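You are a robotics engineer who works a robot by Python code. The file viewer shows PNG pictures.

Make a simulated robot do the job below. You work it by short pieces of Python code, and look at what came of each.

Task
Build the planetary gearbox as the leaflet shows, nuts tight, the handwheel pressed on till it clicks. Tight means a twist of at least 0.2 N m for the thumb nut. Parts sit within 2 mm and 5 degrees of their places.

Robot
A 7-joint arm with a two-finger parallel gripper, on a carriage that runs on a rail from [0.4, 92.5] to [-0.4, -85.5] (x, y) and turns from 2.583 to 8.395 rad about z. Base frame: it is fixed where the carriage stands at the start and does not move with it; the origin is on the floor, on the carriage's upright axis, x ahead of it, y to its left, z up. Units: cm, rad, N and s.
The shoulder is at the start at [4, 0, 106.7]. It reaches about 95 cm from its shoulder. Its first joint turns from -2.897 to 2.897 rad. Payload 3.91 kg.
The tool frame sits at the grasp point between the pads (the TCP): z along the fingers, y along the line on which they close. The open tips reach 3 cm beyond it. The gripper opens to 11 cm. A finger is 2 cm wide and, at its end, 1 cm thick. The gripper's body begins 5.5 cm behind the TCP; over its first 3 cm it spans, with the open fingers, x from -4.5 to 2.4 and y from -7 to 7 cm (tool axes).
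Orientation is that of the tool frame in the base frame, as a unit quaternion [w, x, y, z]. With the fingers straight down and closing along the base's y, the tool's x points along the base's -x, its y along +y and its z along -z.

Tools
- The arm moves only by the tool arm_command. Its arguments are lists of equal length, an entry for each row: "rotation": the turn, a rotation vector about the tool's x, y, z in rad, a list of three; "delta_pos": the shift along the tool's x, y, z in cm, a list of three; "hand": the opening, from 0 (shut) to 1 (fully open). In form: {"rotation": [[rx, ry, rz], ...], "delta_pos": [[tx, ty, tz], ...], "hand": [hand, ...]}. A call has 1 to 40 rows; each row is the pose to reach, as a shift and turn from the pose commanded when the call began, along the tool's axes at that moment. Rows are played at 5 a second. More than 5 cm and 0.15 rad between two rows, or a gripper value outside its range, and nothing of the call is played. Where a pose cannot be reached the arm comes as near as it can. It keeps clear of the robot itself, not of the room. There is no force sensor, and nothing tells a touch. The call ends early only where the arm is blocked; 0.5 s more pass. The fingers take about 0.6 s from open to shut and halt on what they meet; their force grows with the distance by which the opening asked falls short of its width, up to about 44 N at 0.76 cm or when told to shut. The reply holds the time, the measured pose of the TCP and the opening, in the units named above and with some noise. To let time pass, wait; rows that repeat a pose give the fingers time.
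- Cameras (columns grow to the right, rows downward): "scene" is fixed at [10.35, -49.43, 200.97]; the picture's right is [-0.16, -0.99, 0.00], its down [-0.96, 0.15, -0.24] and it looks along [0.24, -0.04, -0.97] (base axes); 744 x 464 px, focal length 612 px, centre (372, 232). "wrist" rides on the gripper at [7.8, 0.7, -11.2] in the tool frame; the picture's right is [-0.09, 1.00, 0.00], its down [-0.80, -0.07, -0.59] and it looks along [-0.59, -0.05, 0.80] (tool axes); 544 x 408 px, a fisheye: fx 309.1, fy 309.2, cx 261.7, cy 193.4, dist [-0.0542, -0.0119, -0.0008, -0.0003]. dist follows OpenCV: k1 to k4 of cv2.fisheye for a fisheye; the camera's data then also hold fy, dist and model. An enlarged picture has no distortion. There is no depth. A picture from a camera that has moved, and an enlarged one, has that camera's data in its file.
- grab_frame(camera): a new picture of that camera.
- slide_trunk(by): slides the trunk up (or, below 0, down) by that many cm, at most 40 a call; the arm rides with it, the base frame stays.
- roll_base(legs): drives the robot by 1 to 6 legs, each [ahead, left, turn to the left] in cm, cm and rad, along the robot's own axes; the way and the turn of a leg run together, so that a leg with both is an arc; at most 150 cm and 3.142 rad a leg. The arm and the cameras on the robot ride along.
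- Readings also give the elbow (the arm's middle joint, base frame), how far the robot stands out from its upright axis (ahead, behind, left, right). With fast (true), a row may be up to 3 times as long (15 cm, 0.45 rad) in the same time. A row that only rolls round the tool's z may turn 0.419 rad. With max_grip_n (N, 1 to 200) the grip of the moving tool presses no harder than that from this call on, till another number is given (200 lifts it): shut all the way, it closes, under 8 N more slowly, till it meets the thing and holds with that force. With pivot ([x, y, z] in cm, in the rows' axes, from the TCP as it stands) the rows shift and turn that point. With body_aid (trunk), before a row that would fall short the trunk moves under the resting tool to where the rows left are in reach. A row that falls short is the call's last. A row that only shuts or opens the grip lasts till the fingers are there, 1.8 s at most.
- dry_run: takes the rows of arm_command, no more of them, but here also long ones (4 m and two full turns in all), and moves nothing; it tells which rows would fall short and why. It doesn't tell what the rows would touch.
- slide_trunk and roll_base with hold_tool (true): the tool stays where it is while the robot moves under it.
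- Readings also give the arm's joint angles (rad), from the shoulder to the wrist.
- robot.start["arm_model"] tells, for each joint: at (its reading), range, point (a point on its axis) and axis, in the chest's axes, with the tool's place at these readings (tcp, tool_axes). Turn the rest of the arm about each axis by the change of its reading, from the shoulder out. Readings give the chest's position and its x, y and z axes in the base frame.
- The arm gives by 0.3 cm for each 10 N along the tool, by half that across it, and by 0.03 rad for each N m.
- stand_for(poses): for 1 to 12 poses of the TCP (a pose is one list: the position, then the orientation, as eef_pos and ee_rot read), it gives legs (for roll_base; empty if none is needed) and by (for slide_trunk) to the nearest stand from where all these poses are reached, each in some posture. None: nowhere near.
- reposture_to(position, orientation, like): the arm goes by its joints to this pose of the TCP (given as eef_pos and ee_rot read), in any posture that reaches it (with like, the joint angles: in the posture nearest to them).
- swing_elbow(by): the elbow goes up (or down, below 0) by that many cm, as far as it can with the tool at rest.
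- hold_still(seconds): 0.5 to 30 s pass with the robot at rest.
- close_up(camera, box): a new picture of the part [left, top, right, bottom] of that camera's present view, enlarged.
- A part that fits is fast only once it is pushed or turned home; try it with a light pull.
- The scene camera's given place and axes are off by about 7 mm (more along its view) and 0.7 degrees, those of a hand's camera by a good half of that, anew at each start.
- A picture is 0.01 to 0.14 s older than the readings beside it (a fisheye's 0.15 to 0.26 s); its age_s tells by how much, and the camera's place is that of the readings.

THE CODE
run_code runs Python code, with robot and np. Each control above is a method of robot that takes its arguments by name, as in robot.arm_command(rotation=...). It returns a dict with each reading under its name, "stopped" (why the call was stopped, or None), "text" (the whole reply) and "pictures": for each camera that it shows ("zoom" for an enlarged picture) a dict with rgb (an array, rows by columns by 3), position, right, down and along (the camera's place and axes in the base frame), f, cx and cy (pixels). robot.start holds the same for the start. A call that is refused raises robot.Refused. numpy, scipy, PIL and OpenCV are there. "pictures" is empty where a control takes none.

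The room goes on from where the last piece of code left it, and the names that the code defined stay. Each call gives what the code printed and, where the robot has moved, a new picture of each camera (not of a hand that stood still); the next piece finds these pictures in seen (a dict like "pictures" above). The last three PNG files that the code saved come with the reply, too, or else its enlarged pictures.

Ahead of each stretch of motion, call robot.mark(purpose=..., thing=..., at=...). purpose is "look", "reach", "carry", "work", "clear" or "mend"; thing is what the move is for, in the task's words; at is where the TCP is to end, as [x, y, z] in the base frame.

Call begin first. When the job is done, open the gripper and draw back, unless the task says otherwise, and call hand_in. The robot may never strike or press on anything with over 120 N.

Request:
begin()

```text
The code runs in /workdir/runs/start0.
t: 0.0
eef_pos: [4.54, -42.52, 114.67]
ee_rot: [-0.001, 0.0, 1.0, 0.0]
grip_width: 11.01
joint angles: [1.648, 0.099, 0.098, 1.827, -0.01, 1.216, -1.546]
elbow: [3.62, -7.5, 144.11]
trunk travel left (down, up): [-51.2, 7.8]
robot x, y, heading: [0.15, -0.23, 0.001]
stands out: [20.9, 20.9, 113.6, 106.5]
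chest position: [-0.07, 0.03, 106.65]
chest axes: [[1.0, 0.0, 0.0], [0.0, 1.0, 0.0], [0.0, 0.0, 1.0]]
at 0 s; pictures: scene, wrist
```

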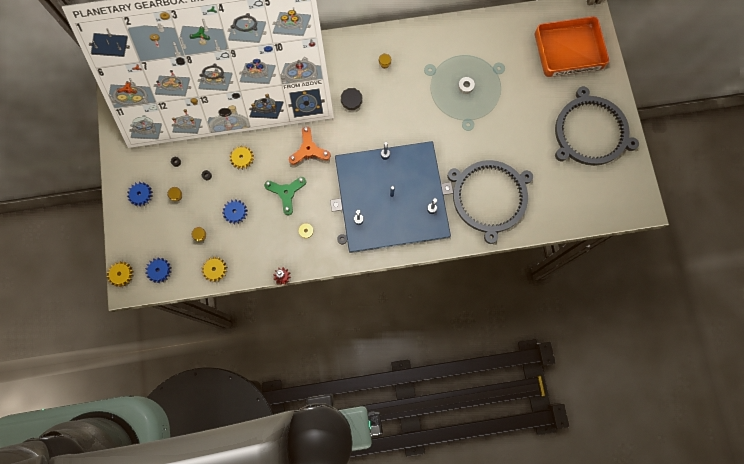

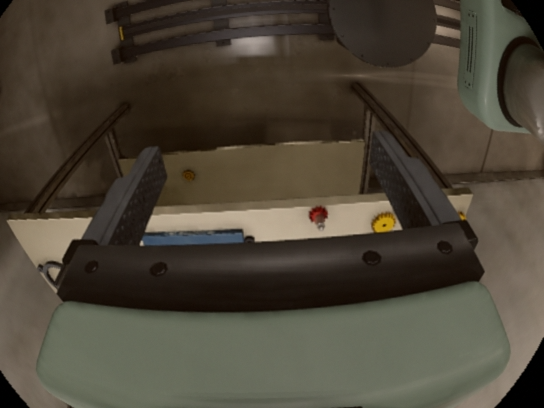

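```python
from PIL import Image
import cv2, os
print(os.getcwd())
print({k:(v if k!='pictures' else list(v.keys())) for k,v in robot.start.items()})
def cu(box,name,cam='scene'):
    r=robot.close_up(camera=cam,box=box)
    p=r['pictures']['zoom']
    Image.fromarray(p['rgb']).save(name+'.png')
    print(name,p['rgb'].shape,{k:v for k,v in p.items() if k!='rgb'})
    return p
z=cu([60,0,340,160],'leaf')
z=cu([65,0,205,80],'leaf1')
z=cu([190,0,330,80],'leaf2')
```

```text
/workdir/runs/start0
{'stopped': None, 'text': 't: 0.0\neef_pos: [4.54, -42.52, 114.67]\nee_rot: [-0.001, 0.0, 1.0, 0.0]\ngrip_width: 11.01\njoint angles: [1.648, 0.099, 0.098, 1.827, -0.01, 1.216, -1.546]\nelbow: [3.62, -7.5, 144.11]\ntrunk travel left (down, up): [-51.2, 7.8]\nrobot x, y, heading: [0.15, -0.23, 0.001]\nstands out: [20.9, 20.9, 113.6, 106.5]\nchest position: [-0.07, 0.03, 106.65]\nchest axes: [[1.0, 0.0, 0.0], [0.0, 1.0, 0.0], [0.0, 0.0, 1.0]]', 't': 0.0, 'eef_pos': [4.54, -42.52, 114.67], 'ee_rot': [-0.001, 0.0, 1.0, 0.0], 'grip_width': 11.01, 'joint angles': [1.648, 0.099, 0.098, 1.827, -0.01, 1.216, -1.546], 'elbow': [3.62, -7.5, 144.11], 'trunk travel left (down, up)': [-51.2, 7.8], 'robot x, y, heading': [0.15, -0.23, 0.001], 'stands out': [20.9, 20.9, 113.6, 106.5], 'chest position': [-0.07, 0.03, 106.65], 'chest axes': [[1.0, 0.0, 0.0], [0.0, 1.0, 0.0], [0.0, 0.0, 1.0]], 'pictures': ['scene', 'wrist'], 'arm_model': {'at': [1.64829, 0.09879, 0.09809, 1.82736, -0.01012, 1.2158, -1.54706], 'range': [[-2.86234, 2.86234], [-1.46608, 2.05949], [-2.56563, 2.56563], [0.03491, 2.56563], [-2.86234, 2.86234], [-2.00713, 2.00713], [-3.00197, 3.00197]], 'point': [[4.0, 0.0, -16.0], [4.0, 0.0, 0.0], [3.91, -1.12, 11.34], [3.79, -7.5, 37.44], [4.04, -19.61, 36.98], [4.58, -42.56, 28.47], [4.58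, -42.56, 21.47]], 'axis': [[0.0, 0.0, -1.0], [0.997, -0.0774, 0.0], [-0.0076, -0.0984, 0.9951], [0.9998, 0.0201, 0.0097], [0.0222, -0.9374, -0.3476], [0.9997, 0.0237, 0.0001], [0.0001, -0.0001, -1.0]], 'slides': [False, False, False, False, False, False, False], 'tcp': [4.58, -42.56, 7.97], 'tool_axes': [[-1.0, 0.0001, -0.0001], [0.0001, 1.0, -0.0001], [0.0001, -0.0001, -1.0]]}}
leaf (464, 744, 3) {'position': array([ 10.35, -49.43, 200.97]), 'right': array([-0.1576, -0.9875,  0.    ]), 'down': array([-0.9587,  0.153 , -0.2399]), 'along': array([ 0.2369, -0.0378, -0.9708]), 'f': 1627.2, 'cx': 829.0, 'cy': 616.5, 'age_s': 0.055}
leaf1 (464, 744, 3) {'position': array([ 10.35, -49.43, 200.97]), 'right': array([-0.1576, -0.9875,  0.    ]), 'down': array([-0.9587,  0.153 , -0.2399]), 'along': array([ 0.2369, -0.0378, -0.9708]), 'f': 3254.4, 'cx': 1631.5, 'cy': 1232.9, 'age_s': 0.055}
leaf2 (464, 744, 3) {'position': array([ 10.35, -49.43, 200.97]), 'right': array([-0.1576, -0.9875,  0.    ]), 'down': array([-0.9587,  0.153 , -0.2399]), 'along': array([ 0.2369, -0.0378, -0.9708]), 'f': 3254.4, 'cx': 967.2, 'cy': 1232.9, 'age_s': 0.055}
at 0 s; pictures: leaf.png, leaf1.png, leaf2.png
```

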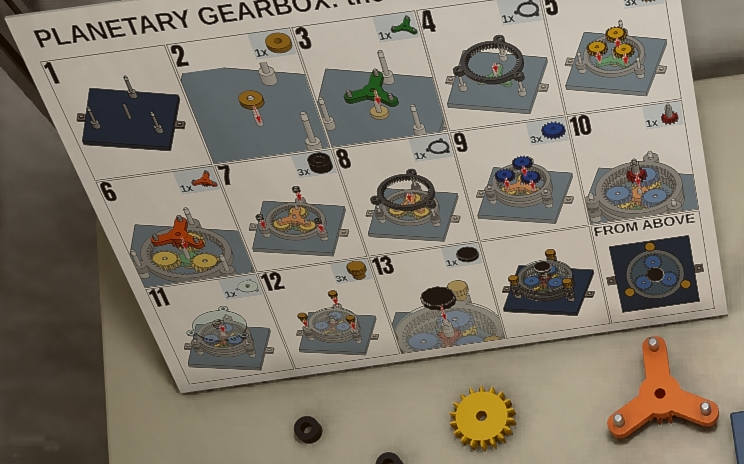

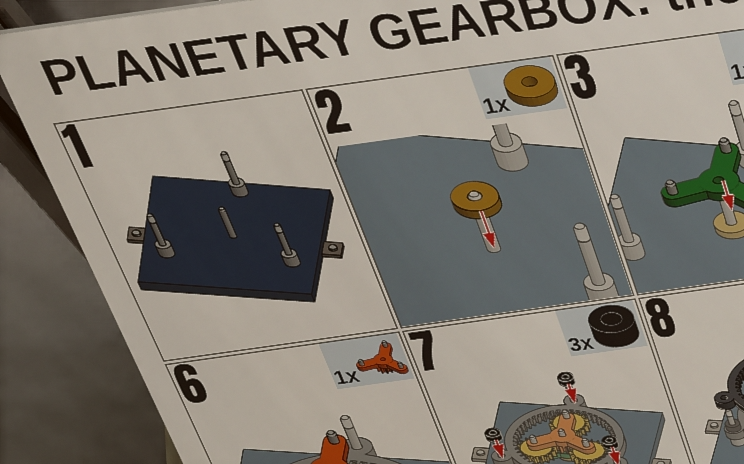

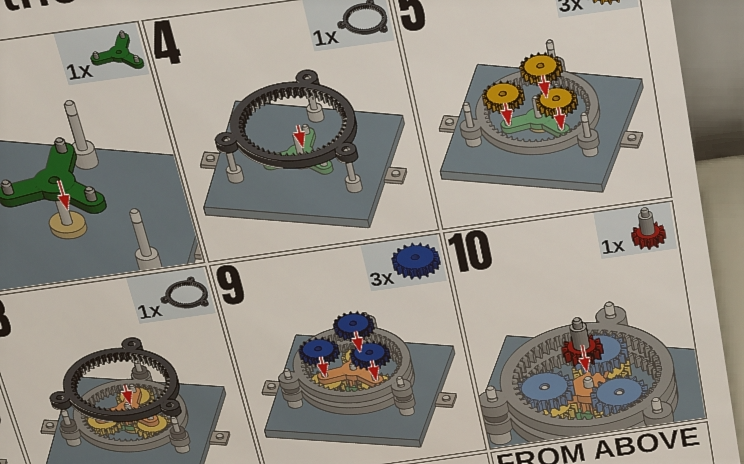

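```python
z=cu([90,55,214,132],'leaf3')
z=cu([115,80,239,157],'leaf4')
z=cu([210,60,334,137],'leaf5')
```

```text
leaf3 (464, 744, 3) {'position': array([ 10.35, -49.43, 200.97]), 'right': array([-0.1576, -0.9875,  0.    ]), 'down': array([-0.9587,  0.153 , -0.2399]), 'along': array([ 0.2369, -0.0378, -0.9708]), 'f': 3674.3, 'cx': 1692.0, 'cy': 1063.0, 'age_s': 0.055}
leaf4 (464, 744, 3) {'position': array([ 10.35, -49.43, 200.97]), 'right': array([-0.1576, -0.9875,  0.    ]), 'down': array([-0.9587,  0.153 , -0.2399]), 'along': array([ 0.2369, -0.0378, -0.9708]), 'f': 3674.3, 'cx': 1542.0, 'cy': 913.0, 'age_s': 0.055}
leaf5 (464, 744, 3) {'position': array([ 10.35, -49.43, 200.97]), 'right': array([-0.1576, -0.9875,  0.    ]), 'down': array([-0.9587,  0.153 , -0.2399]), 'along': array([ 0.2369, -0.0378, -0.9708]), 'f': 3674.3, 'cx': 972.0, 'cy': 1033.0, 'age_s': 0.055}
at 0 s; pictures: leaf3.png, leaf4.png, leaf5.png
```

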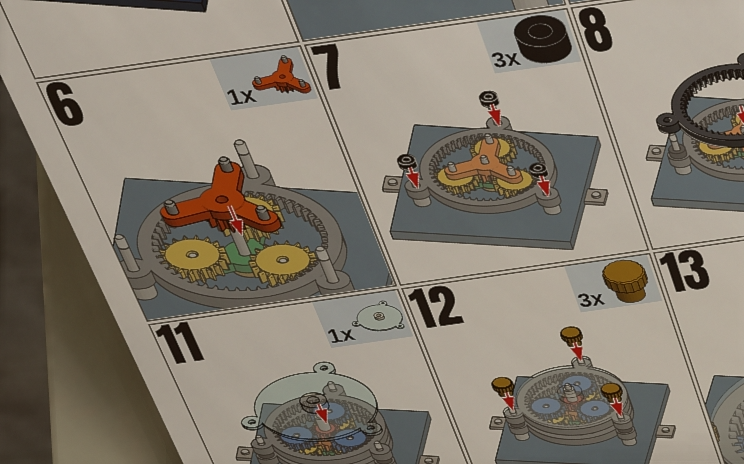

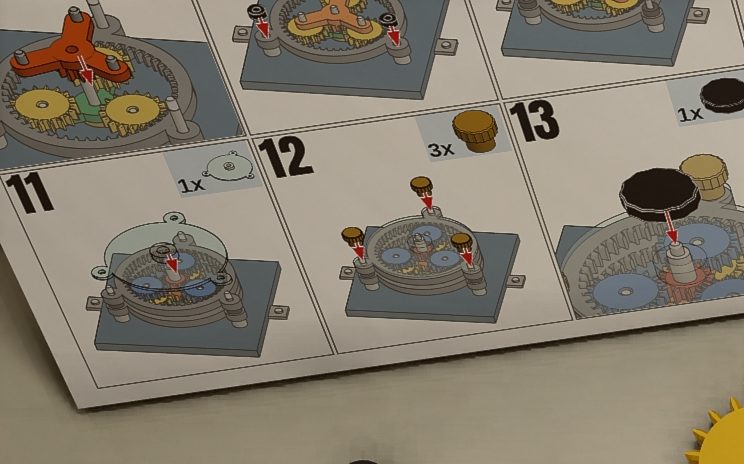

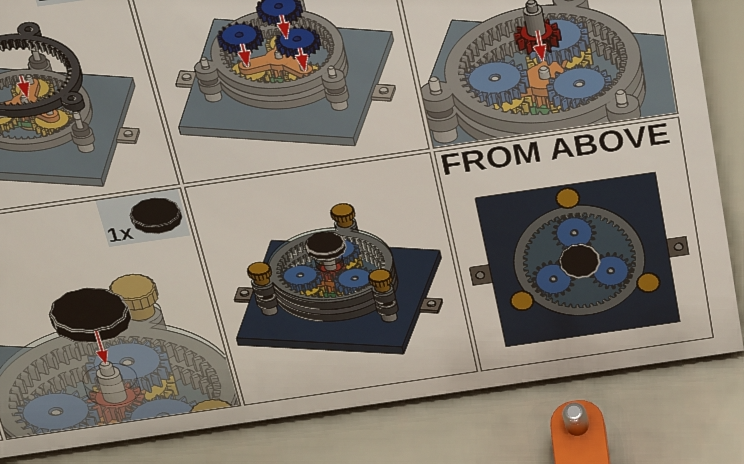

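```python
z=cu([95,140,345,300],'p1')
z=cu([320,120,550,263],'p2')
z=cu([330,5,660,210],'p3')
```

```text
p1 (464, 744, 3) {'position': array([ 10.35, -49.43, 200.97]), 'right': array([-0.1576, -0.9875,  0.    ]), 'down': array([-0.9587,  0.153 , -0.2399]), 'along': array([ 0.2369, -0.0378, -0.9708]), 'f': 1775.9, 'cx': 812.8, 'cy': 266.8, 'age_s': 0.055}
p2 (464, 744, 3) {'position': array([ 10.35, -49.43, 200.97]), 'right': array([-0.1576, -0.9875,  0.    ]), 'down': array([-0.9587,  0.153 , -0.2399]), 'along': array([ 0.2369, -0.0378, -0.9708]), 'f': 1980.9, 'cx': 168.2, 'cy': 363.0, 'age_s': 0.055}
p3 (464, 744, 3) {'position': array([ 10.35, -49.43, 200.97]), 'right': array([-0.1576, -0.9875,  0.    ]), 'down': array([-0.9587,  0.153 , -0.2399]), 'along': array([ 0.2369, -0.0378, -0.9708]), 'f': 1380.6, 'cx': 94.7, 'cy': 512.7, 'age_s': 0.055}
at 0 s; pictures: p1.png, p2.png, p3.png
```

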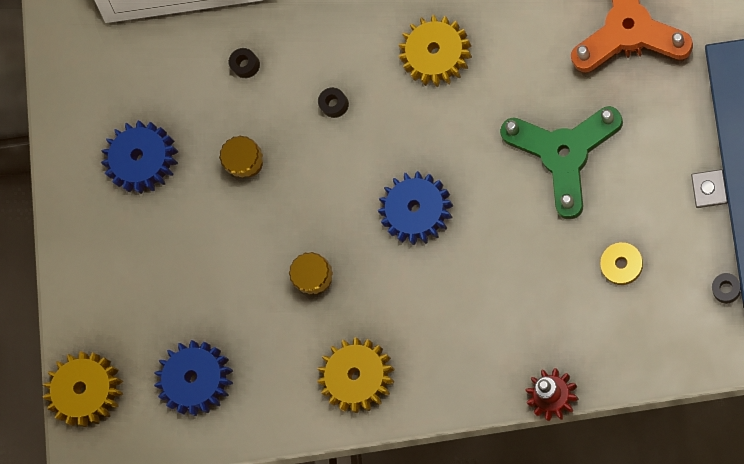

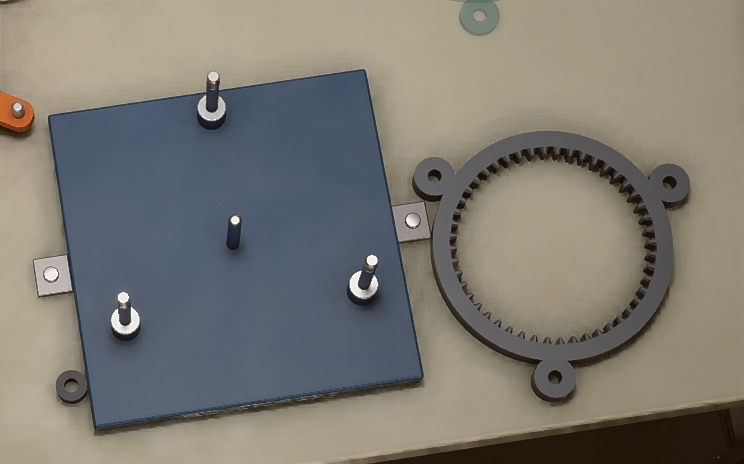

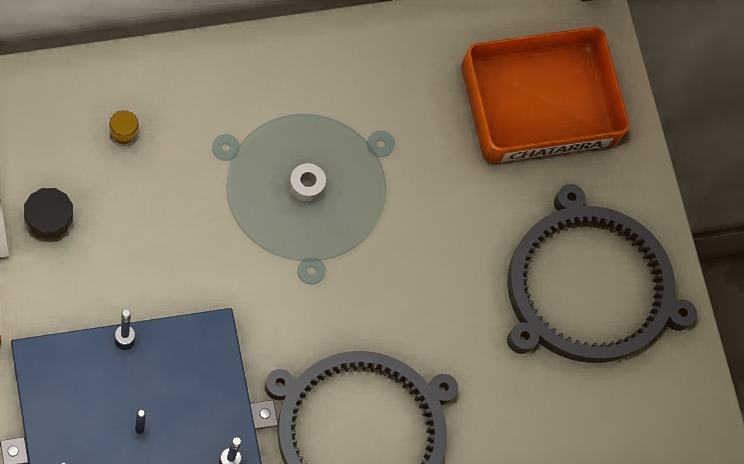

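```python
z=cu([120,130,380,260],'w1','wrist')
z=cu([160,155,220,200],'w2','wrist')
z=cu([290,195,400,245],'w3','wrist')
```

```text
w1 (544, 544, 3) {'position': array([ -3.23, -41.77, 125.84]), 'right': array([ 8.87e-02,  9.96e-01, -3.00e-04]), 'down': array([ 0.8004, -0.0711,  0.5953]), 'along': array([ 0.5929, -0.0531, -0.8035]), 'f': 587.4, 'cx': 300.2, 'cy': 268.2, 'age_s': 0.176}
w2 (544, 544, 3) {'position': array([ -3.23, -41.77, 125.84]), 'right': array([ 8.87e-02,  9.96e-01, -3.00e-04]), 'down': array([ 0.8004, -0.0711,  0.5953]), 'along': array([ 0.5929, -0.0531, -0.8035]), 'f': 2029.3, 'cx': 760.5, 'cy': 381.5, 'age_s': 0.176}
w3 (544, 544, 3) {'position': array([ -3.23, -41.77, 125.84]), 'right': array([ 8.87e-02,  9.96e-01, -3.00e-04]), 'down': array([ 0.8004, -0.0711,  0.5953]), 'along': array([ 0.5929, -0.0531, -0.8035]), 'f': 1359.0, 'cx': -125.3, 'cy': 143.4, 'age_s': 0.176}
at 0 s; pictures: w1.png, w2.png, w3.png
```

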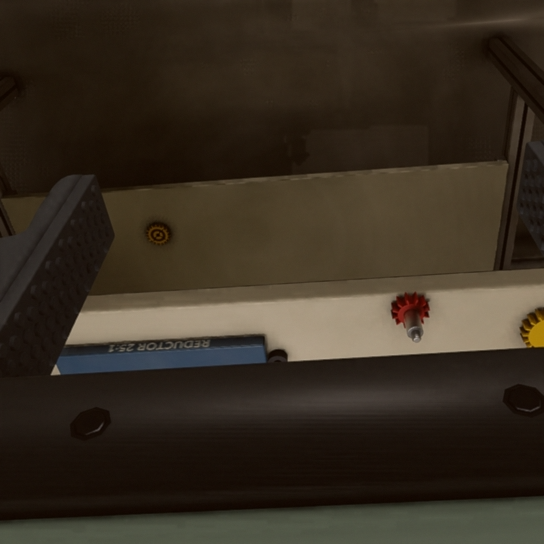

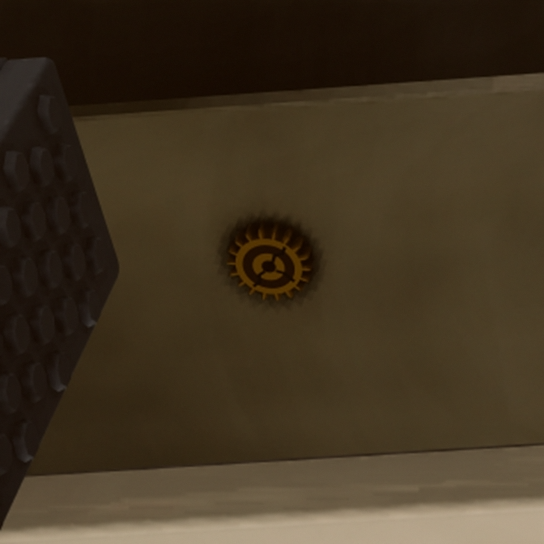

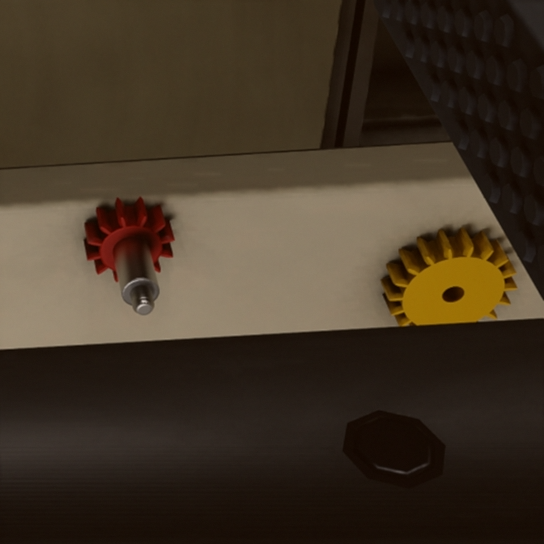

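```python
z=cu([120,145,244,222],'q1')
z=cu([235,120,359,197],'q2')
z=cu([235,205,359,282+5],'q3')
```

```text
q1 (464, 744, 3) {'position': array([ 10.35, -49.43, 200.97]), 'right': array([-0.1576, -0.9875,  0.    ]), 'down': array([-0.9587,  0.153 , -0.2399]), 'along': array([ 0.2369, -0.0378, -0.9708]), 'f': 3674.3, 'cx': 1512.0, 'cy': 523.0, 'age_s': 0.055}
q2 (464, 744, 3) {'position': array([ 10.35, -49.43, 200.97]), 'right': array([-0.1576, -0.9875,  0.    ]), 'down': array([-0.9587,  0.153 , -0.2399]), 'along': array([ 0.2369, -0.0378, -0.9708]), 'f': 3674.3, 'cx': 822.0, 'cy': 673.0, 'age_s': 0.055}
q3 (464, 744, 3) {'position': array([ 10.35, -49.43, 200.97]), 'right': array([-0.1576, -0.9875,  0.    ]), 'down': array([-0.9587,  0.153 , -0.2399]), 'along': array([ 0.2369, -0.0378, -0.9708]), 'f': 3465.2, 'cx': 796.4, 'cy': 152.8, 'age_s': 0.055}
at 0 s; pictures: q1.png, q2.png, q3.png
```

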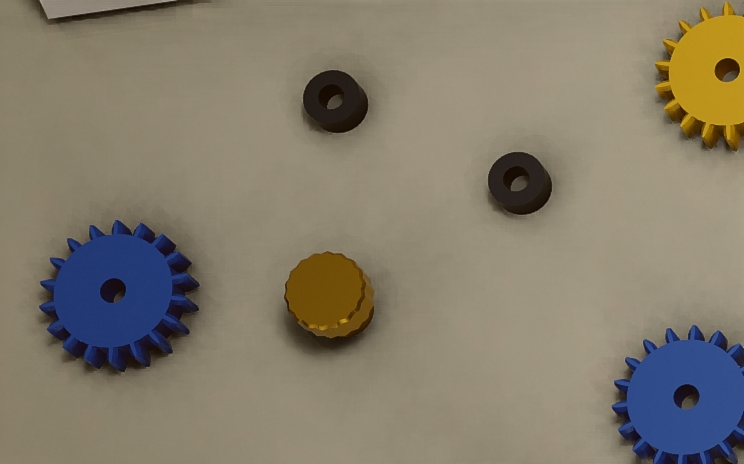

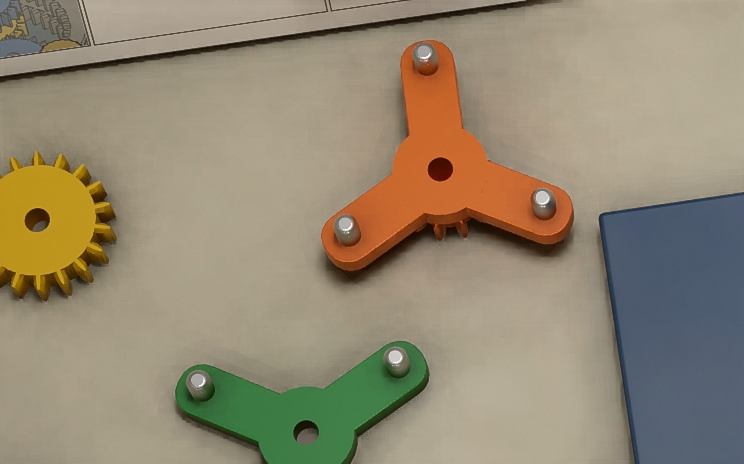

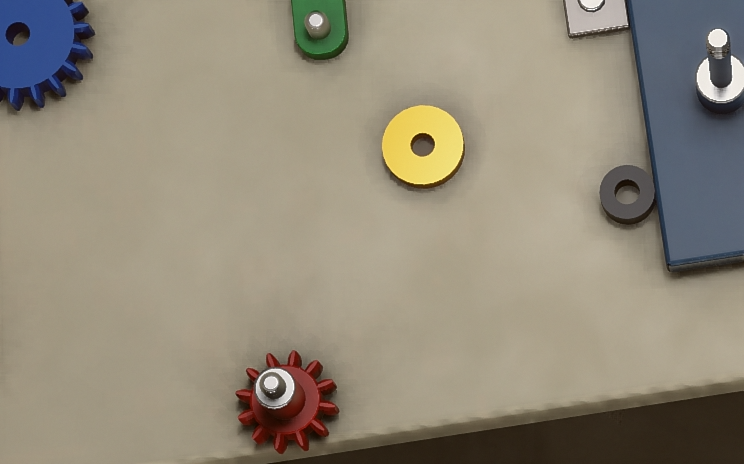

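```python
import pickle
from scipy.spatial.transform import Rotation as Rot
from scipy.optimize import least_squares
np.set_printoptions(precision=3,suppress=True,linewidth=160)
def cuq(box,cam='scene'):
    return robot.close_up(camera=cam,box=[float(b) for b in box])['pictures']['zoom']
def ray(p,u,v):
    d=p['along']+p['right']*(u-p['cx'])/p['f']+p['down']*(v-p['cy'])/p['f']
    return np.array(p['position'],float),d/np.linalg.norm(d)
def tri(rays):
    A=np.zeros((3,3));b=np.zeros(3)
    for o,d in rays:
        M=np.eye(3)-np.outer(d,d);A+=M;b+=M@o
    x=np.linalg.solve(A,b)
    return x,[np.linalg.norm(np.cross(x-o,d)) for o,d in rays]
w3=cuq([290,195,400,245],'wrist'); q3=cuq([235,205,359,287]); p1=cuq([95,140,345,300])
print(tri([ray(w3,143,309),ray(q3,272,383)]))
print(tri([ray(w3,453,294),ray(p1,353,373)]))
# mosaic of the entire table at 6x
S=6
mos=np.zeros((464*S,744*S,3),np.uint8)
for x0 in range(0,744,124):
    for y0 in [0,77,154,231,308]:
        p=cuq([x0,y0,x0+124,y0+77.3333])
        ox=372*S-p['cx'];oy=232*S-p['cy']
        if x0==124: print(p['f'],ox,oy)
        ox=int(round(ox));oy=int(round(oy))
        h=min(464,464*S-oy)
        mos[max(oy,0):oy+464,max(ox,0):ox+744]=p['rgb'][max(-oy,0):,max(-ox,0):]
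np.save('mos0.npy',mos)
Image.fromarray(mos[750:1600,1900:3300]).save('m1.png')
print(robot.start['pictures']['scene'].keys(), {k:v for k,v in robot.start['pictures']['scene'].items() if k!='rgb'}, {k:v for k,v in robot.start['pictures']['wrist'].items() if k!='rgb'})
```

```text
(array([ 32.759, -35.241,  88.67 ]), [np.float64(0.3250977893738168), np.float64(0.32509778937382433)])
(array([ 36.014, -22.446,  85.678]), [np.float64(0.429266928786545), np.float64(0.42926692878654216)])
3674.3 744.0 0.0
3674.3 744.0 461.9
3674.3 744.0 923.9
3674.3 744.0 1385.9
3674.3 744.0 1847.9
dict_keys(['position', 'right', 'down', 'along', 'f', 'cx', 'cy', 'age_s', 'rgb']) {'position': array([ 10.35, -49.43, 200.97]), 'right': array([-0.158, -0.988,  0.   ]), 'down': array([-0.959,  0.153, -0.24 ]), 'along': array([ 0.237, -0.038, -0.971]), 'f': 612.4, 'cx': 372.0, 'cy': 232.0, 'age_s': 0.055} {'position': array([ -3.23, -41.77, 125.84]), 'right': array([ 0.089,  0.996, -0.   ]), 'down': array([ 0.8  , -0.071,  0.595]), 'along': array([ 0.593, -0.053, -0.803]), 'f': 309.1, 'cx': 261.7, 'cy': 193.4, 'fy': 309.2, 'dist': array([-0.054, -0.012, -0.001, -0.   ]), 'model': 'fisheye', 'age_s': 0.176}
at 0 s; pictures: m1.png
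```

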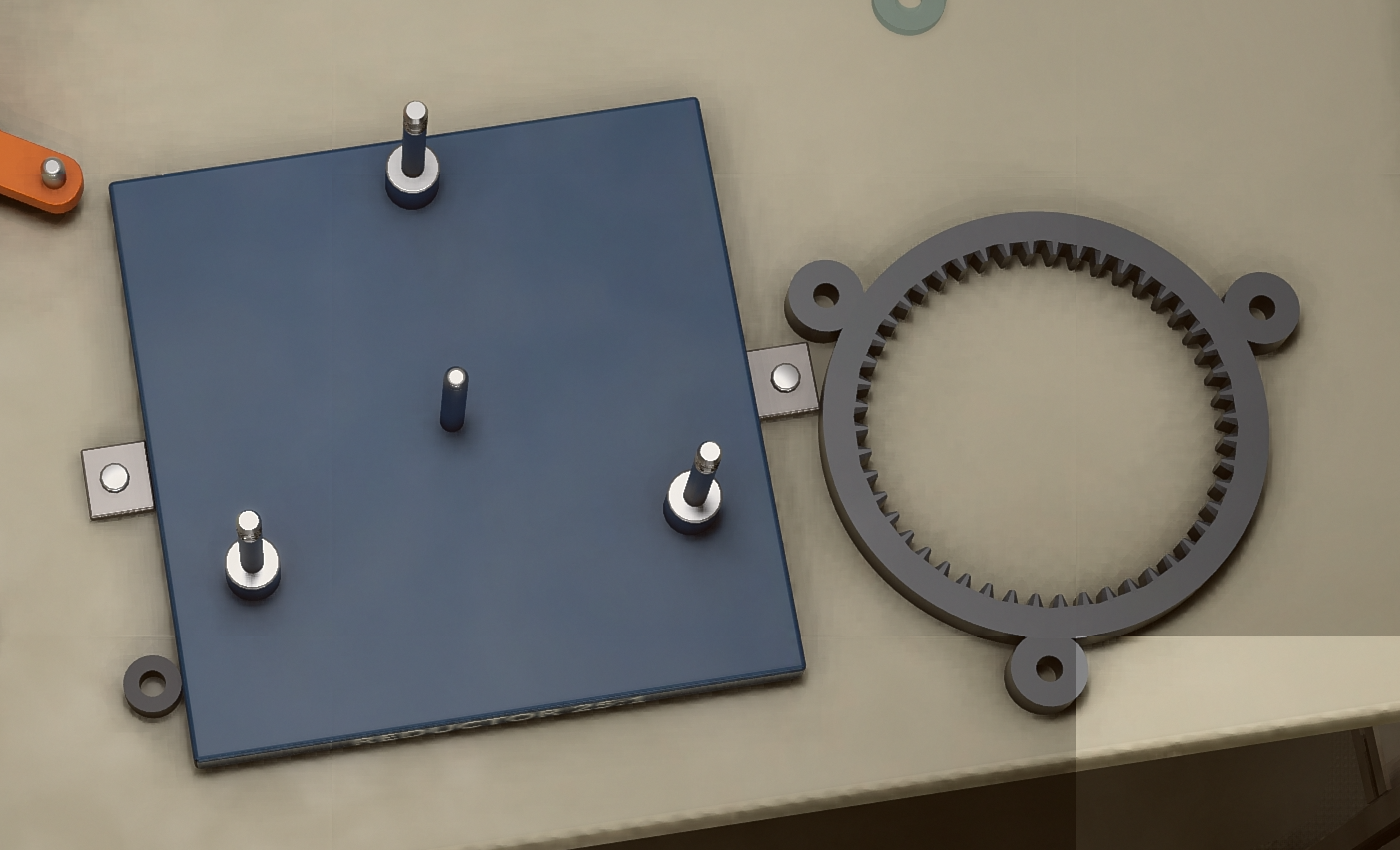

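```python
SC=dict(robot.start['pictures']['scene']); SC.pop('rgb')
SM=dict(SC); SM.update(f=3674.3,cx=372*6,cy=232*6)
def bp(p,u,v,z):
    o,d=ray(p,u,v); return o+d*(z-o[2])/d[2]
def proj(p,X):
    X=np.atleast_2d(X)-p['position']
    z=X@p['along']
    return np.stack([p['cx']+p['f']*(X@p['right'])/z,p['cy']+p['f']*(X@p['down'])/z],1)
Image.fromarray(mos[700:1800,580:2100]).save('m2.png')
Image.fromarray(mos[250:1100,1950:3900]).save('m3.png')
```

```text
at 0 s; pictures: m2.png, m3.png
```

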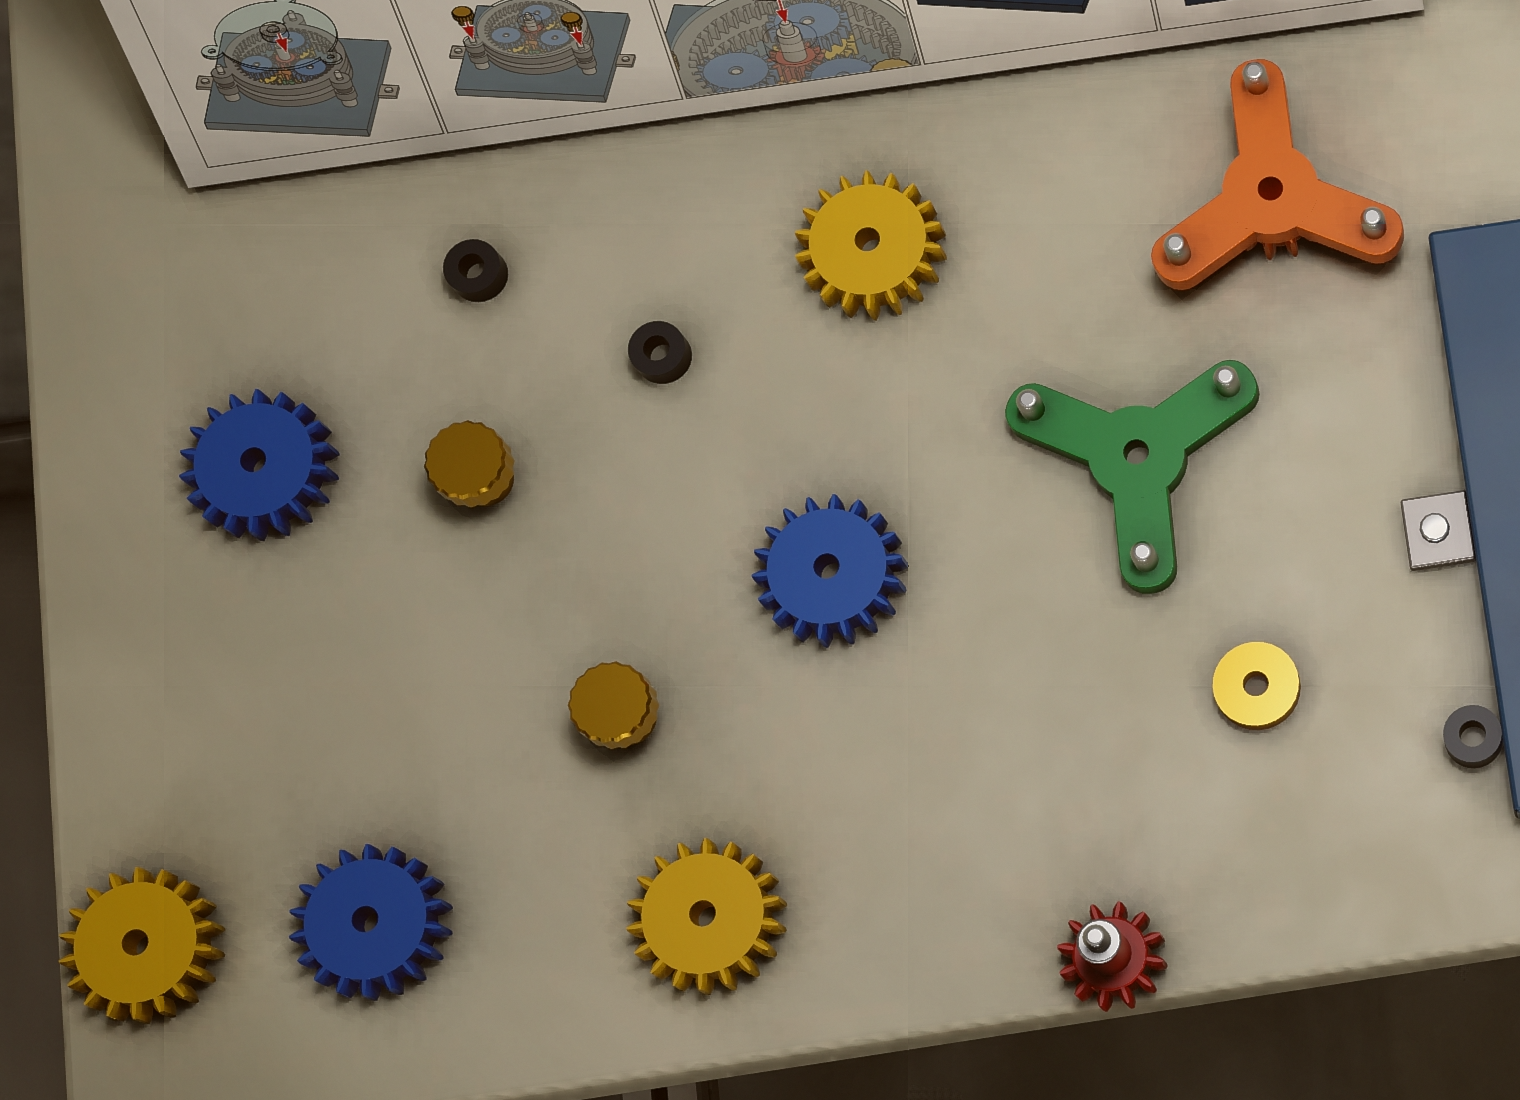

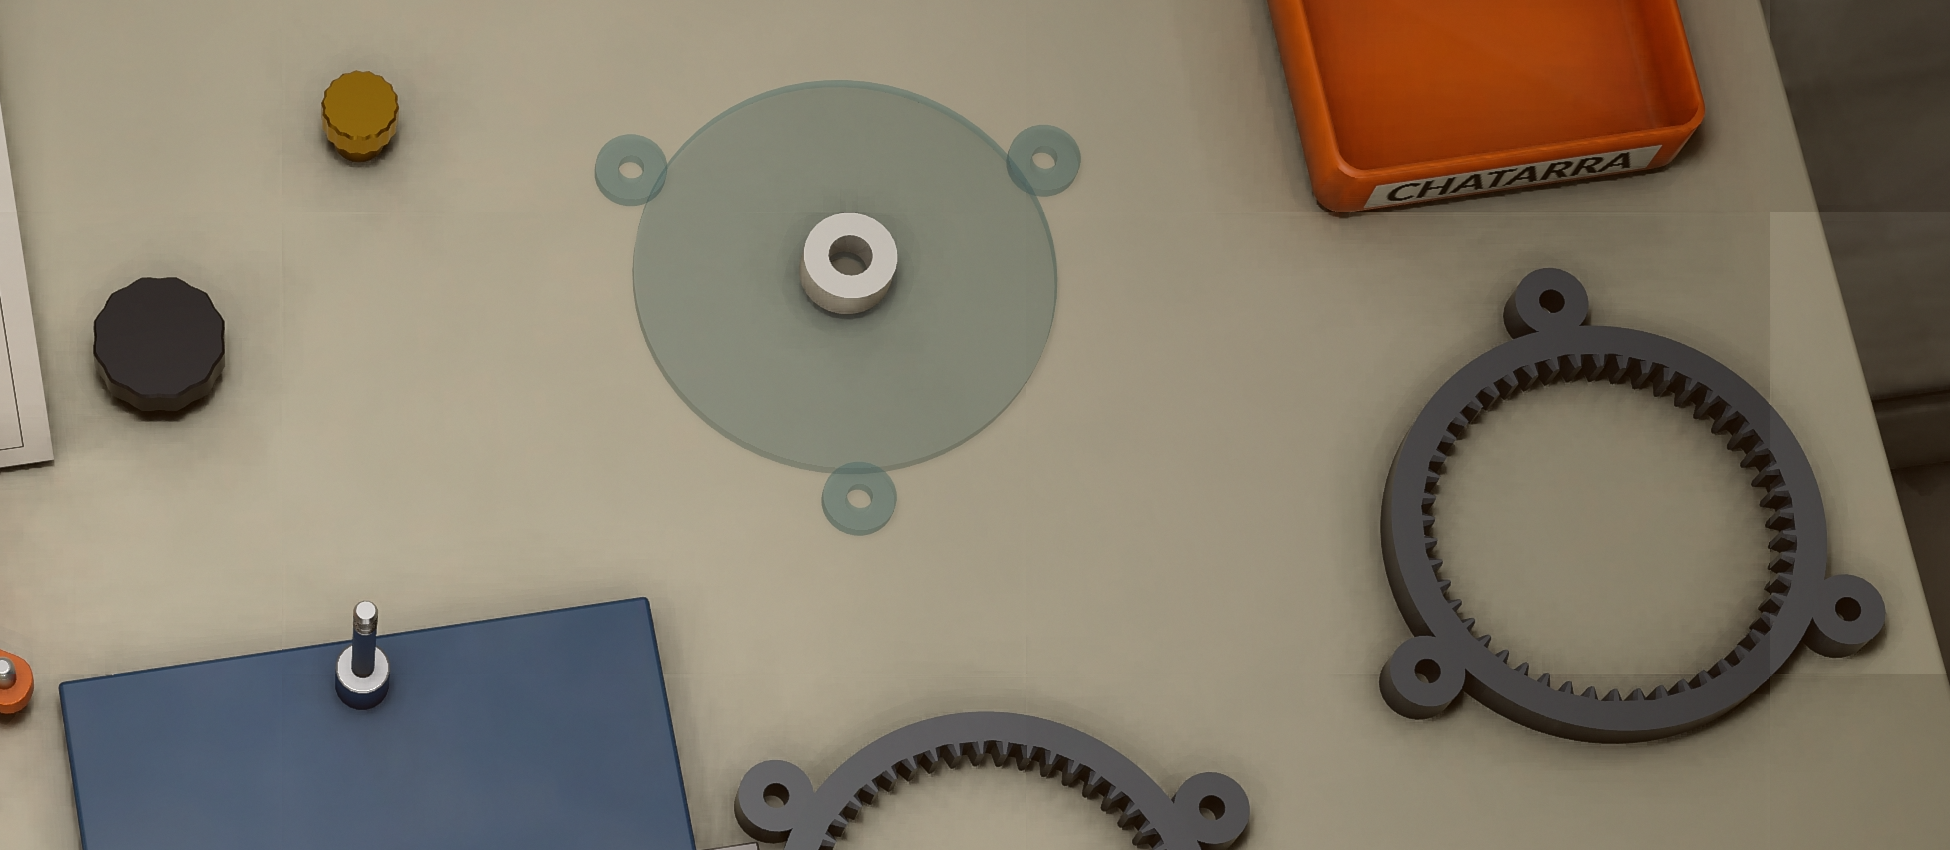

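```python
ZT=84.5
def m1(u,v,z): return bp(SM,u+1900,v+750,z)
def m2(u,v,z): return bp(SM,u+580,v+700,z)
def m3(u,v,z): return bp(SM,u+1950,v+250,z)
print('base corners',[m1(*c,ZT+1.2) for c in [(110,184),(697,97),(805,668),(195,762)]])
print('studs shoulder',[m1(*c,ZT+2.6) for c in [(413,169),(694,496),(252,564)]])
def height(fn,base,zb,top):
    B=fn(*base,zb)
    zs=np.arange(zb,zb+10,0.02)
    d=[np.linalg.norm(fn(*top,z)[:2]-B[:2]) for z in zs]
    return zs[np.argmin(d)]-zb,min(d)
print('stud above shoulder',height(m1,(413,169),ZT+2.6,(416,110)),height(m1,(694,496),ZT+2.6,(710,452)),height(m1,(252,564),ZT+2.6,(248,520)))
print('shoulder',height(m1,(412,186),ZT+1.2,(413,169)))
print('axle',height(m1,(452,421),ZT+1.2,(456,377)),m1(452,421,ZT+1.2))
H=[m1(*c,ZT+1.2) for c in [(826,295),(1262,307),(1049,668)]];c=np.mean(H,0);print('ring1',H,c,[np.linalg.norm(h-c) for h in H])
print('ring outer',np.linalg.norm(m1(823,420,ZT+1.2)-m1(1269,420,ZT+1.2)),'root',np.linalg.norm(m1(855,420,ZT+1.2)-m1(1238,420,ZT+1.2)))
for n,c in dict(y1=(867,238),y2=(702,913),y3=(134,942),b1=(826,566),b2=(365,919),b3=(253,460),s1=(472,266),s2=(657,348),s3=(1472,733),w=(1256,683),g=(1136,451),o=(1270,188),n1=(464,460),n2=(610,702)).items(): print(n,m2(*c,ZT+1))
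print('gear dia',np.linalg.norm(m2(627,907,ZT+.8)-m2(780,920,ZT+.8)),'hole',np.linalg.norm(m2(689,913,ZT+1)-m2(716,913,ZT+1)))
print('washer',np.linalg.norm(m2(1212,683,ZT+.5)-m2(1299,683,ZT+.5)))
print('spacer',np.linalg.norm(m2(1443,733,ZT+1)-m2(1501,733,ZT+1)))
print('nut',np.linalg.norm(m2(568,702,ZT+2.5)-m2(652,702,ZT+2.5)))
print('green pins',[np.linalg.norm(m2(*c,ZT+1.8)-np.mean([m2(*c,ZT+1.8) for c in [(1028,400),(1225,376),(1143,553)]],0)) for c in [(1028,400),(1225,376),(1143,553)]])
print('hand wheel',m3(159,338,ZT+2),np.linalg.norm(m3(93,338,ZT+2)-m3(226,338,ZT+2)))
print('cover',m3(850,255,ZT+2),np.linalg.norm(m3(804,255,ZT+2)-m3(897,255,ZT+2)),np.linalg.norm(m3(828,255,ZT+2)-m3(873,255,ZT+2)))
print('nut3',m3(360,106,ZT+2.5))
print('ring2',np.mean([m3(*c,ZT+1.2) for c in [(1551,300),(1848,609),(1427,670)]],0))
print('leaflet bottom',m2(189,188,ZT),m2(1422,12,ZT))
```

```text
base corners [array([ 55.18 , -49.088,  85.7  ]), array([ 55.146, -68.977,  85.7  ]), array([ 35.221, -68.85 ,  85.7  ]), array([ 35.258, -48.957,  85.7  ])]
studs shoulder [array([ 53.581, -59.033,  87.1  ]), array([ 41.086, -66.153,  87.1  ]), array([ 41.088, -51.735,  87.1  ])]
stud above shoulder (np.float64(5.119999999998981), np.float64(0.01494810682280141)) (np.float64(4.919999999999021), np.float64(0.025910710774367268)) (np.float64(5.1999999999989654), np.float64(0.013278723711989314))
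shoulder (np.float64(1.5599999999996896), np.float64(0.0025938272473019167))
axle (np.float64(4.659999999999073), np.float64(0.021452486599466646)) [ 45.233 -58.982  85.7  ]
ring1 [array([ 47.582, -71.923,  85.7  ]), array([ 44.899, -86.078,  85.7  ]), array([ 33.98 , -76.623,  85.7  ])] [ 42.154 -78.208  85.7  ] [np.float64(8.304490705243097), np.float64(8.335190907677282), np.float64(8.325942375595481)]
ring outer 14.63115685501456 root 12.564423936032679
y1 [ 58.08  -30.503  85.5  ]
y2 [ 36.132 -22.858  85.5  ]
y3 [38.048 -4.91  85.5  ]
b1 [ 46.962 -27.963  85.5  ]
b2 [ 37.632 -12.228  85.5  ]
b3 [53.539 -9.734 85.5  ]
s1 [ 59.167 -17.397  85.5  ]
s2 [ 55.32  -23.216  85.5  ]
s3 [ 38.097 -47.973  85.5  ]
w [ 40.846 -41.307  85.5  ]
g [ 49.27  -38.447  85.5  ]
o [ 57.724 -44.028  85.5  ]
n1 [ 52.445 -16.586  85.5  ]
n2 [ 43.511 -20.586  85.5  ]
gear dia 4.932761475444072 hole 0.8612310097286328
washer 2.8302329662452874
spacer 1.8723868192996704
nut 2.6820827053632823
green pins [np.float64(3.756901887825688), np.float64(3.756111080996152), np.float64(3.785124393493884)]
hand wheel [ 66.688 -54.194  86.5  ] 4.512114415374677
cover [ 66.021 -77.943  86.5  ] 3.1738171156136317 1.5357179591678847
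nut3 [ 73.933 -62.289  87.   ]
ring2 [  52.61  -101.463   85.7  ]
leaflet bottom [63.892 -7.902 84.5  ] [ 63.681 -49.971  84.5  ]
at 0 s; pictures: none, as the robot has not moved
```

```python
for i in range(5):
    r=robot.grab_frame(camera='wrist')
    p=r['pictures']['wrist']
    print({k:v for k,v in r.items() if k not in('pictures','text')},p['position'],p['along'].round(4).tolist())
print(r['text'])
print(p['dist'].tolist())
def qd(yaw):
    R=Rot.from_euler('z',yaw)*Rot.from_matrix(np.diag([-1,1,-1.]))
    x,y,z,w=R.as_quat(); return [w,x,y,z]
P=[[38,-5,88],[53.5,-9.7,88],[59,-17,88],[45,-59,88],[74,-62,88],[66,-78,88],[52.6,-101.5,88],[42,-78,88],[45,-59,105]]
print(robot.stand_for(poses=[p+qd(0) for p in P]))
```

```text
{'stopped': None, 'taken': ''} [ -3.23 -41.77 125.84] [0.5929, -0.0531, -0.8035]
{'stopped': None, 'taken': ''} [ -3.23 -41.77 125.84] [0.5929, -0.0531, -0.8035]
{'stopped': None, 'taken': ''} [ -3.23 -41.77 125.84] [0.5929, -0.0531, -0.8035]
{'stopped': None, 'taken': ''} [ -3.23 -41.77 125.84] [0.5929, -0.0531, -0.8035]
{'stopped': None, 'taken': ''} [ -3.23 -41.77 125.84] [0.5929, -0.0531, -0.8035]
taken
[-0.0542, -0.0119, -0.0008, -0.0003]
{'stopped': None, 'text': 'legs: [[-0.27, -60.44, 0.0], [0.0, 0.0, 0.262]]\nby: 0.0', 'legs': [[-0.27, -60.44, 0.0], [0.0, 0.0, 0.262]], 'by': 0.0, 'pictures': {}}
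at 0 s; pictures: scene, wrist
```

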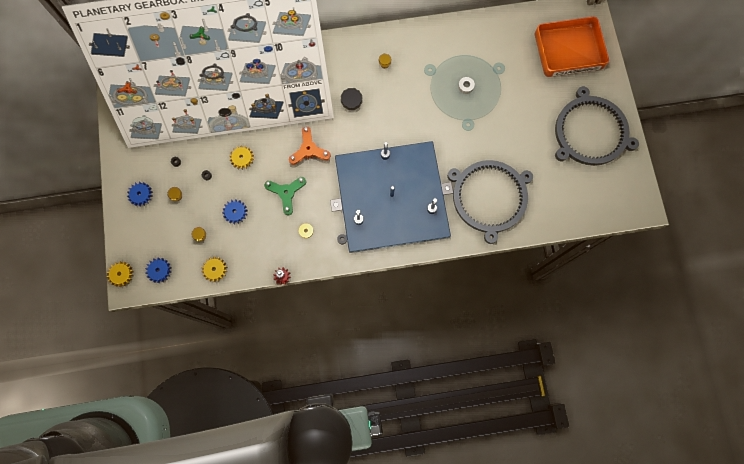

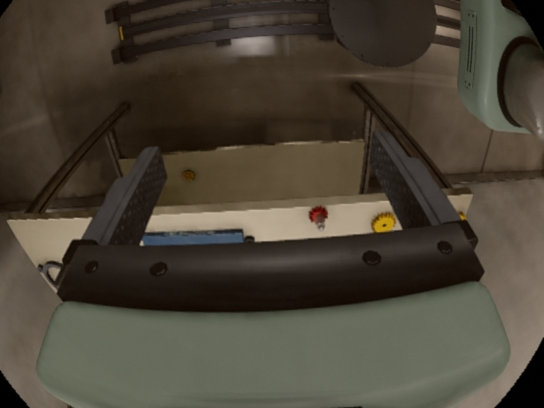

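```python
WK=dict(f=309.1,fy=309.2,cx=261.7,cy=193.4,dist=np.array([-0.0542,-0.0119,-0.0008,-0.0003]))
def fish(Xc):
    Xc=np.atleast_2d(Xc); r=np.hypot(Xc[:,0],Xc[:,1]); th=np.arctan2(r,Xc[:,2]); k=WK['dist']
    td=th*(1+k[0]*th**2+k[1]*th**4+k[2]*th**6+k[3]*th**8)
    s=td/np.maximum(r,1e-9)
    return np.stack([WK['cx']+WK['f']*Xc[:,0]*s,WK['cy']+WK['fy']*Xc[:,1]*s],1)
a=cuq([100,130,190,220],'wrist'); b=cuq([350,115,440,205],'wrist')
print({k:v for k,v in a.items() if k!='rgb'},{k:v for k,v in b.items() if k!='rgb'})
im=np.hstack([a['rgb'],b['rgb']]).astype(float)
Image.fromarray((255*(im/255)**0.6).astype(np.uint8)).save('f.png')
AM=robot.start['arm_model']
def fk(q):
    R=np.eye(3);t=np.zeros(3)
    for i in range(7):
        ax=np.array(AM['axis'][i]);ax/=np.linalg.norm(ax);pt=np.array(AM['point'][i])
        Ri=Rot.from_rotvec(ax*(q[i]-AM['at'][i])).as_matrix()
        t=R@(pt-Ri@pt)+t; R=R@Ri
    return R@np.array(AM['tcp'])+t,R@np.array(AM['tool_axes']).T
RD=np.diag([-1,1,-1.])
def Ry(yaw): return Rot.from_euler('z',yaw).as_matrix()@RD
def ik(p,R,ch,q0):
    def f(q):
        a,b=fk(q); return np.r_[a+ch-p,30*Rot.from_matrix(b.T@R).as_rotvec(),q[2]*3]
    lo,hi=np.array(AM['range']).T
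    s=least_squares(f,q0,bounds=(lo,hi)); return s.x,np.linalg.norm(s.fun[:6])
for p in P+[[58,-30,88],[66.7,-54,88],[33,-35,88],[41,-52,96],[53.5,-59,96]]:
    print(p,*ik(np.array(p),Ry(0),np.array([-0.2,-55,106.65]),np.array([0,.7,0,1.5,0,1,0])))
```

```text
{'position': array([ -3.23, -41.77, 125.84]), 'right': array([ 0.089,  0.996, -0.   ]), 'down': array([ 0.8  , -0.071,  0.595]), 'along': array([ 0.593, -0.053, -0.803]), 'f': 1497.7, 'cx': 899.1, 'cy': 375.5, 'age_s': 0.176} {'position': array([ -3.23, -41.77, 125.84]), 'right': array([ 0.089,  0.996, -0.   ]), 'down': array([ 0.8  , -0.071,  0.595]), 'along': array([ 0.593, -0.053, -0.803]), 'f': 1377.4, 'cx': -407.0, 'cy': 450.8, 'age_s': 0.176}
[38, -5, 88] [-0.971  0.841  0.     1.441  0.     0.859  0.971] 4.155205736736864e-14
[53.5, -9.7, 88] [-0.739  1.016  0.     1.086  0.     1.04   0.739] 2.4110059217998808e-14
[59, -17, 88] [-0.603  1.009  0.     1.1    0.     1.033  0.603] 2.285654091550373e-14
[45, -59, 88] [ 0.097  0.486 -0.     2.165  0.     0.491 -0.097] 2.4437014612351955e-14
[74, -62, 88] [ 0.099  1.133  0.     0.847  0.     1.162 -0.099] 4.456175925777209e-14
[66, -78, 88] [ 0.354  0.988 -0.     1.142  0.     1.011 -0.354] 6.436413522562212e-13
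[52.6, -101.5, 88] [ 0.761  1.021 -0.     1.075  0.     1.046 -0.761] 3.602308526371437e-14
[42, -78, 88] [ 0.542  0.538 -0.     2.059  0.     0.544 -0.542] 7.699416049970647e-13
[45, -59, 105] [ 0.097  0.166 -0.     2.03   0.     0.946 -0.097] 1.4385348979590616e-14
[58, -30, 88] [-0.432  0.821  0.     1.482  0.     0.838  0.432] 4.813007903044355e-13
[66.7, -54, 88] [-0.016  0.897  0.     1.328  0.     0.917  0.016] 5.403988994370411e-14
[33, -35, 88] [-0.601  0.394  0.     2.353 -0.     0.394  0.601] 2.301103968432315e-12
[41, -52, 96] [-0.08   0.232  0.     2.255  0.     0.655  0.08 ] 1.321611168735176e-14
[53.5, -59, 96] [ 0.08   0.486 -0.     1.841  0.     0.814 -0.08 ] 2.9344875737618404e-14
at 0 s; pictures: f.png
```

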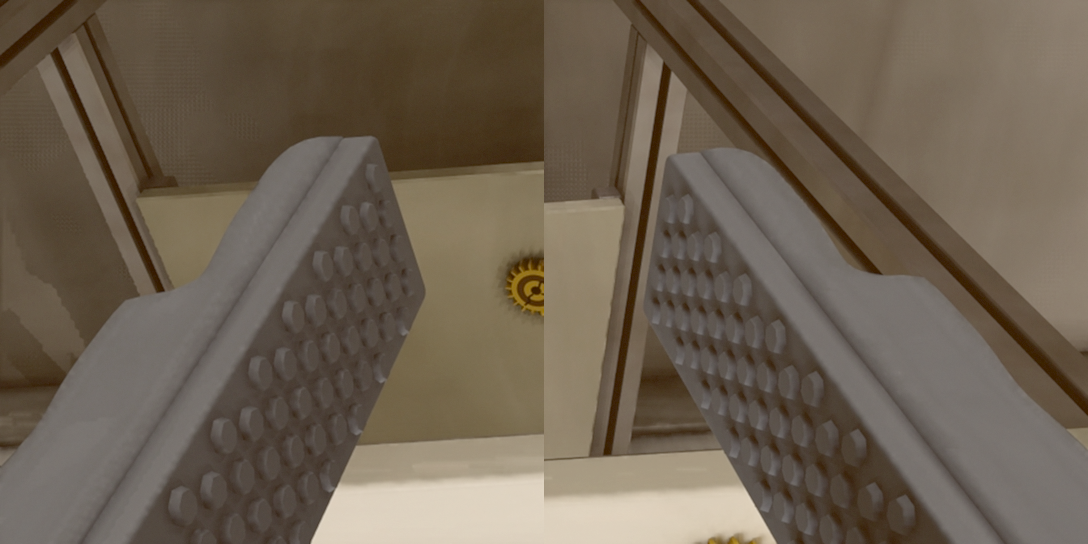

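```python
def q2R(q): return Rot.from_quat([q[1],q[2],q[3],q[0]]).as_matrix()
s=robot.start
R0=q2R(s['ee_rot']);p0=np.array(s['eef_pos'])
Rwc=np.stack([a['right'],a['down'],a['along']],1)
print((R0.T@Rwc).round(4), R0.T@(a['position']-p0))
for p,u,v,y in [(a,375,138,-5.5),(a,425,291,-5.5),(b,124,157,5.5),(b,102,311,5.5)]:
    o,d=ray(p,u,v); o=R0.T@(o-p0); d=R0.T@d
    print(o+d*(y-o[1])/d[1])
```

```text
[[-0.089 -0.799 -0.595]
 [ 0.996 -0.071 -0.053]
 [ 0.    -0.597  0.802]] [  7.792   0.75  -11.154]
[ 0.8   -5.5    3.206]
[-1.15  -5.5    3.184]
[1.502 5.5   1.607]
[-0.26   5.5    1.568]
at 0 s; pictures: none, as the robot has not moved
```

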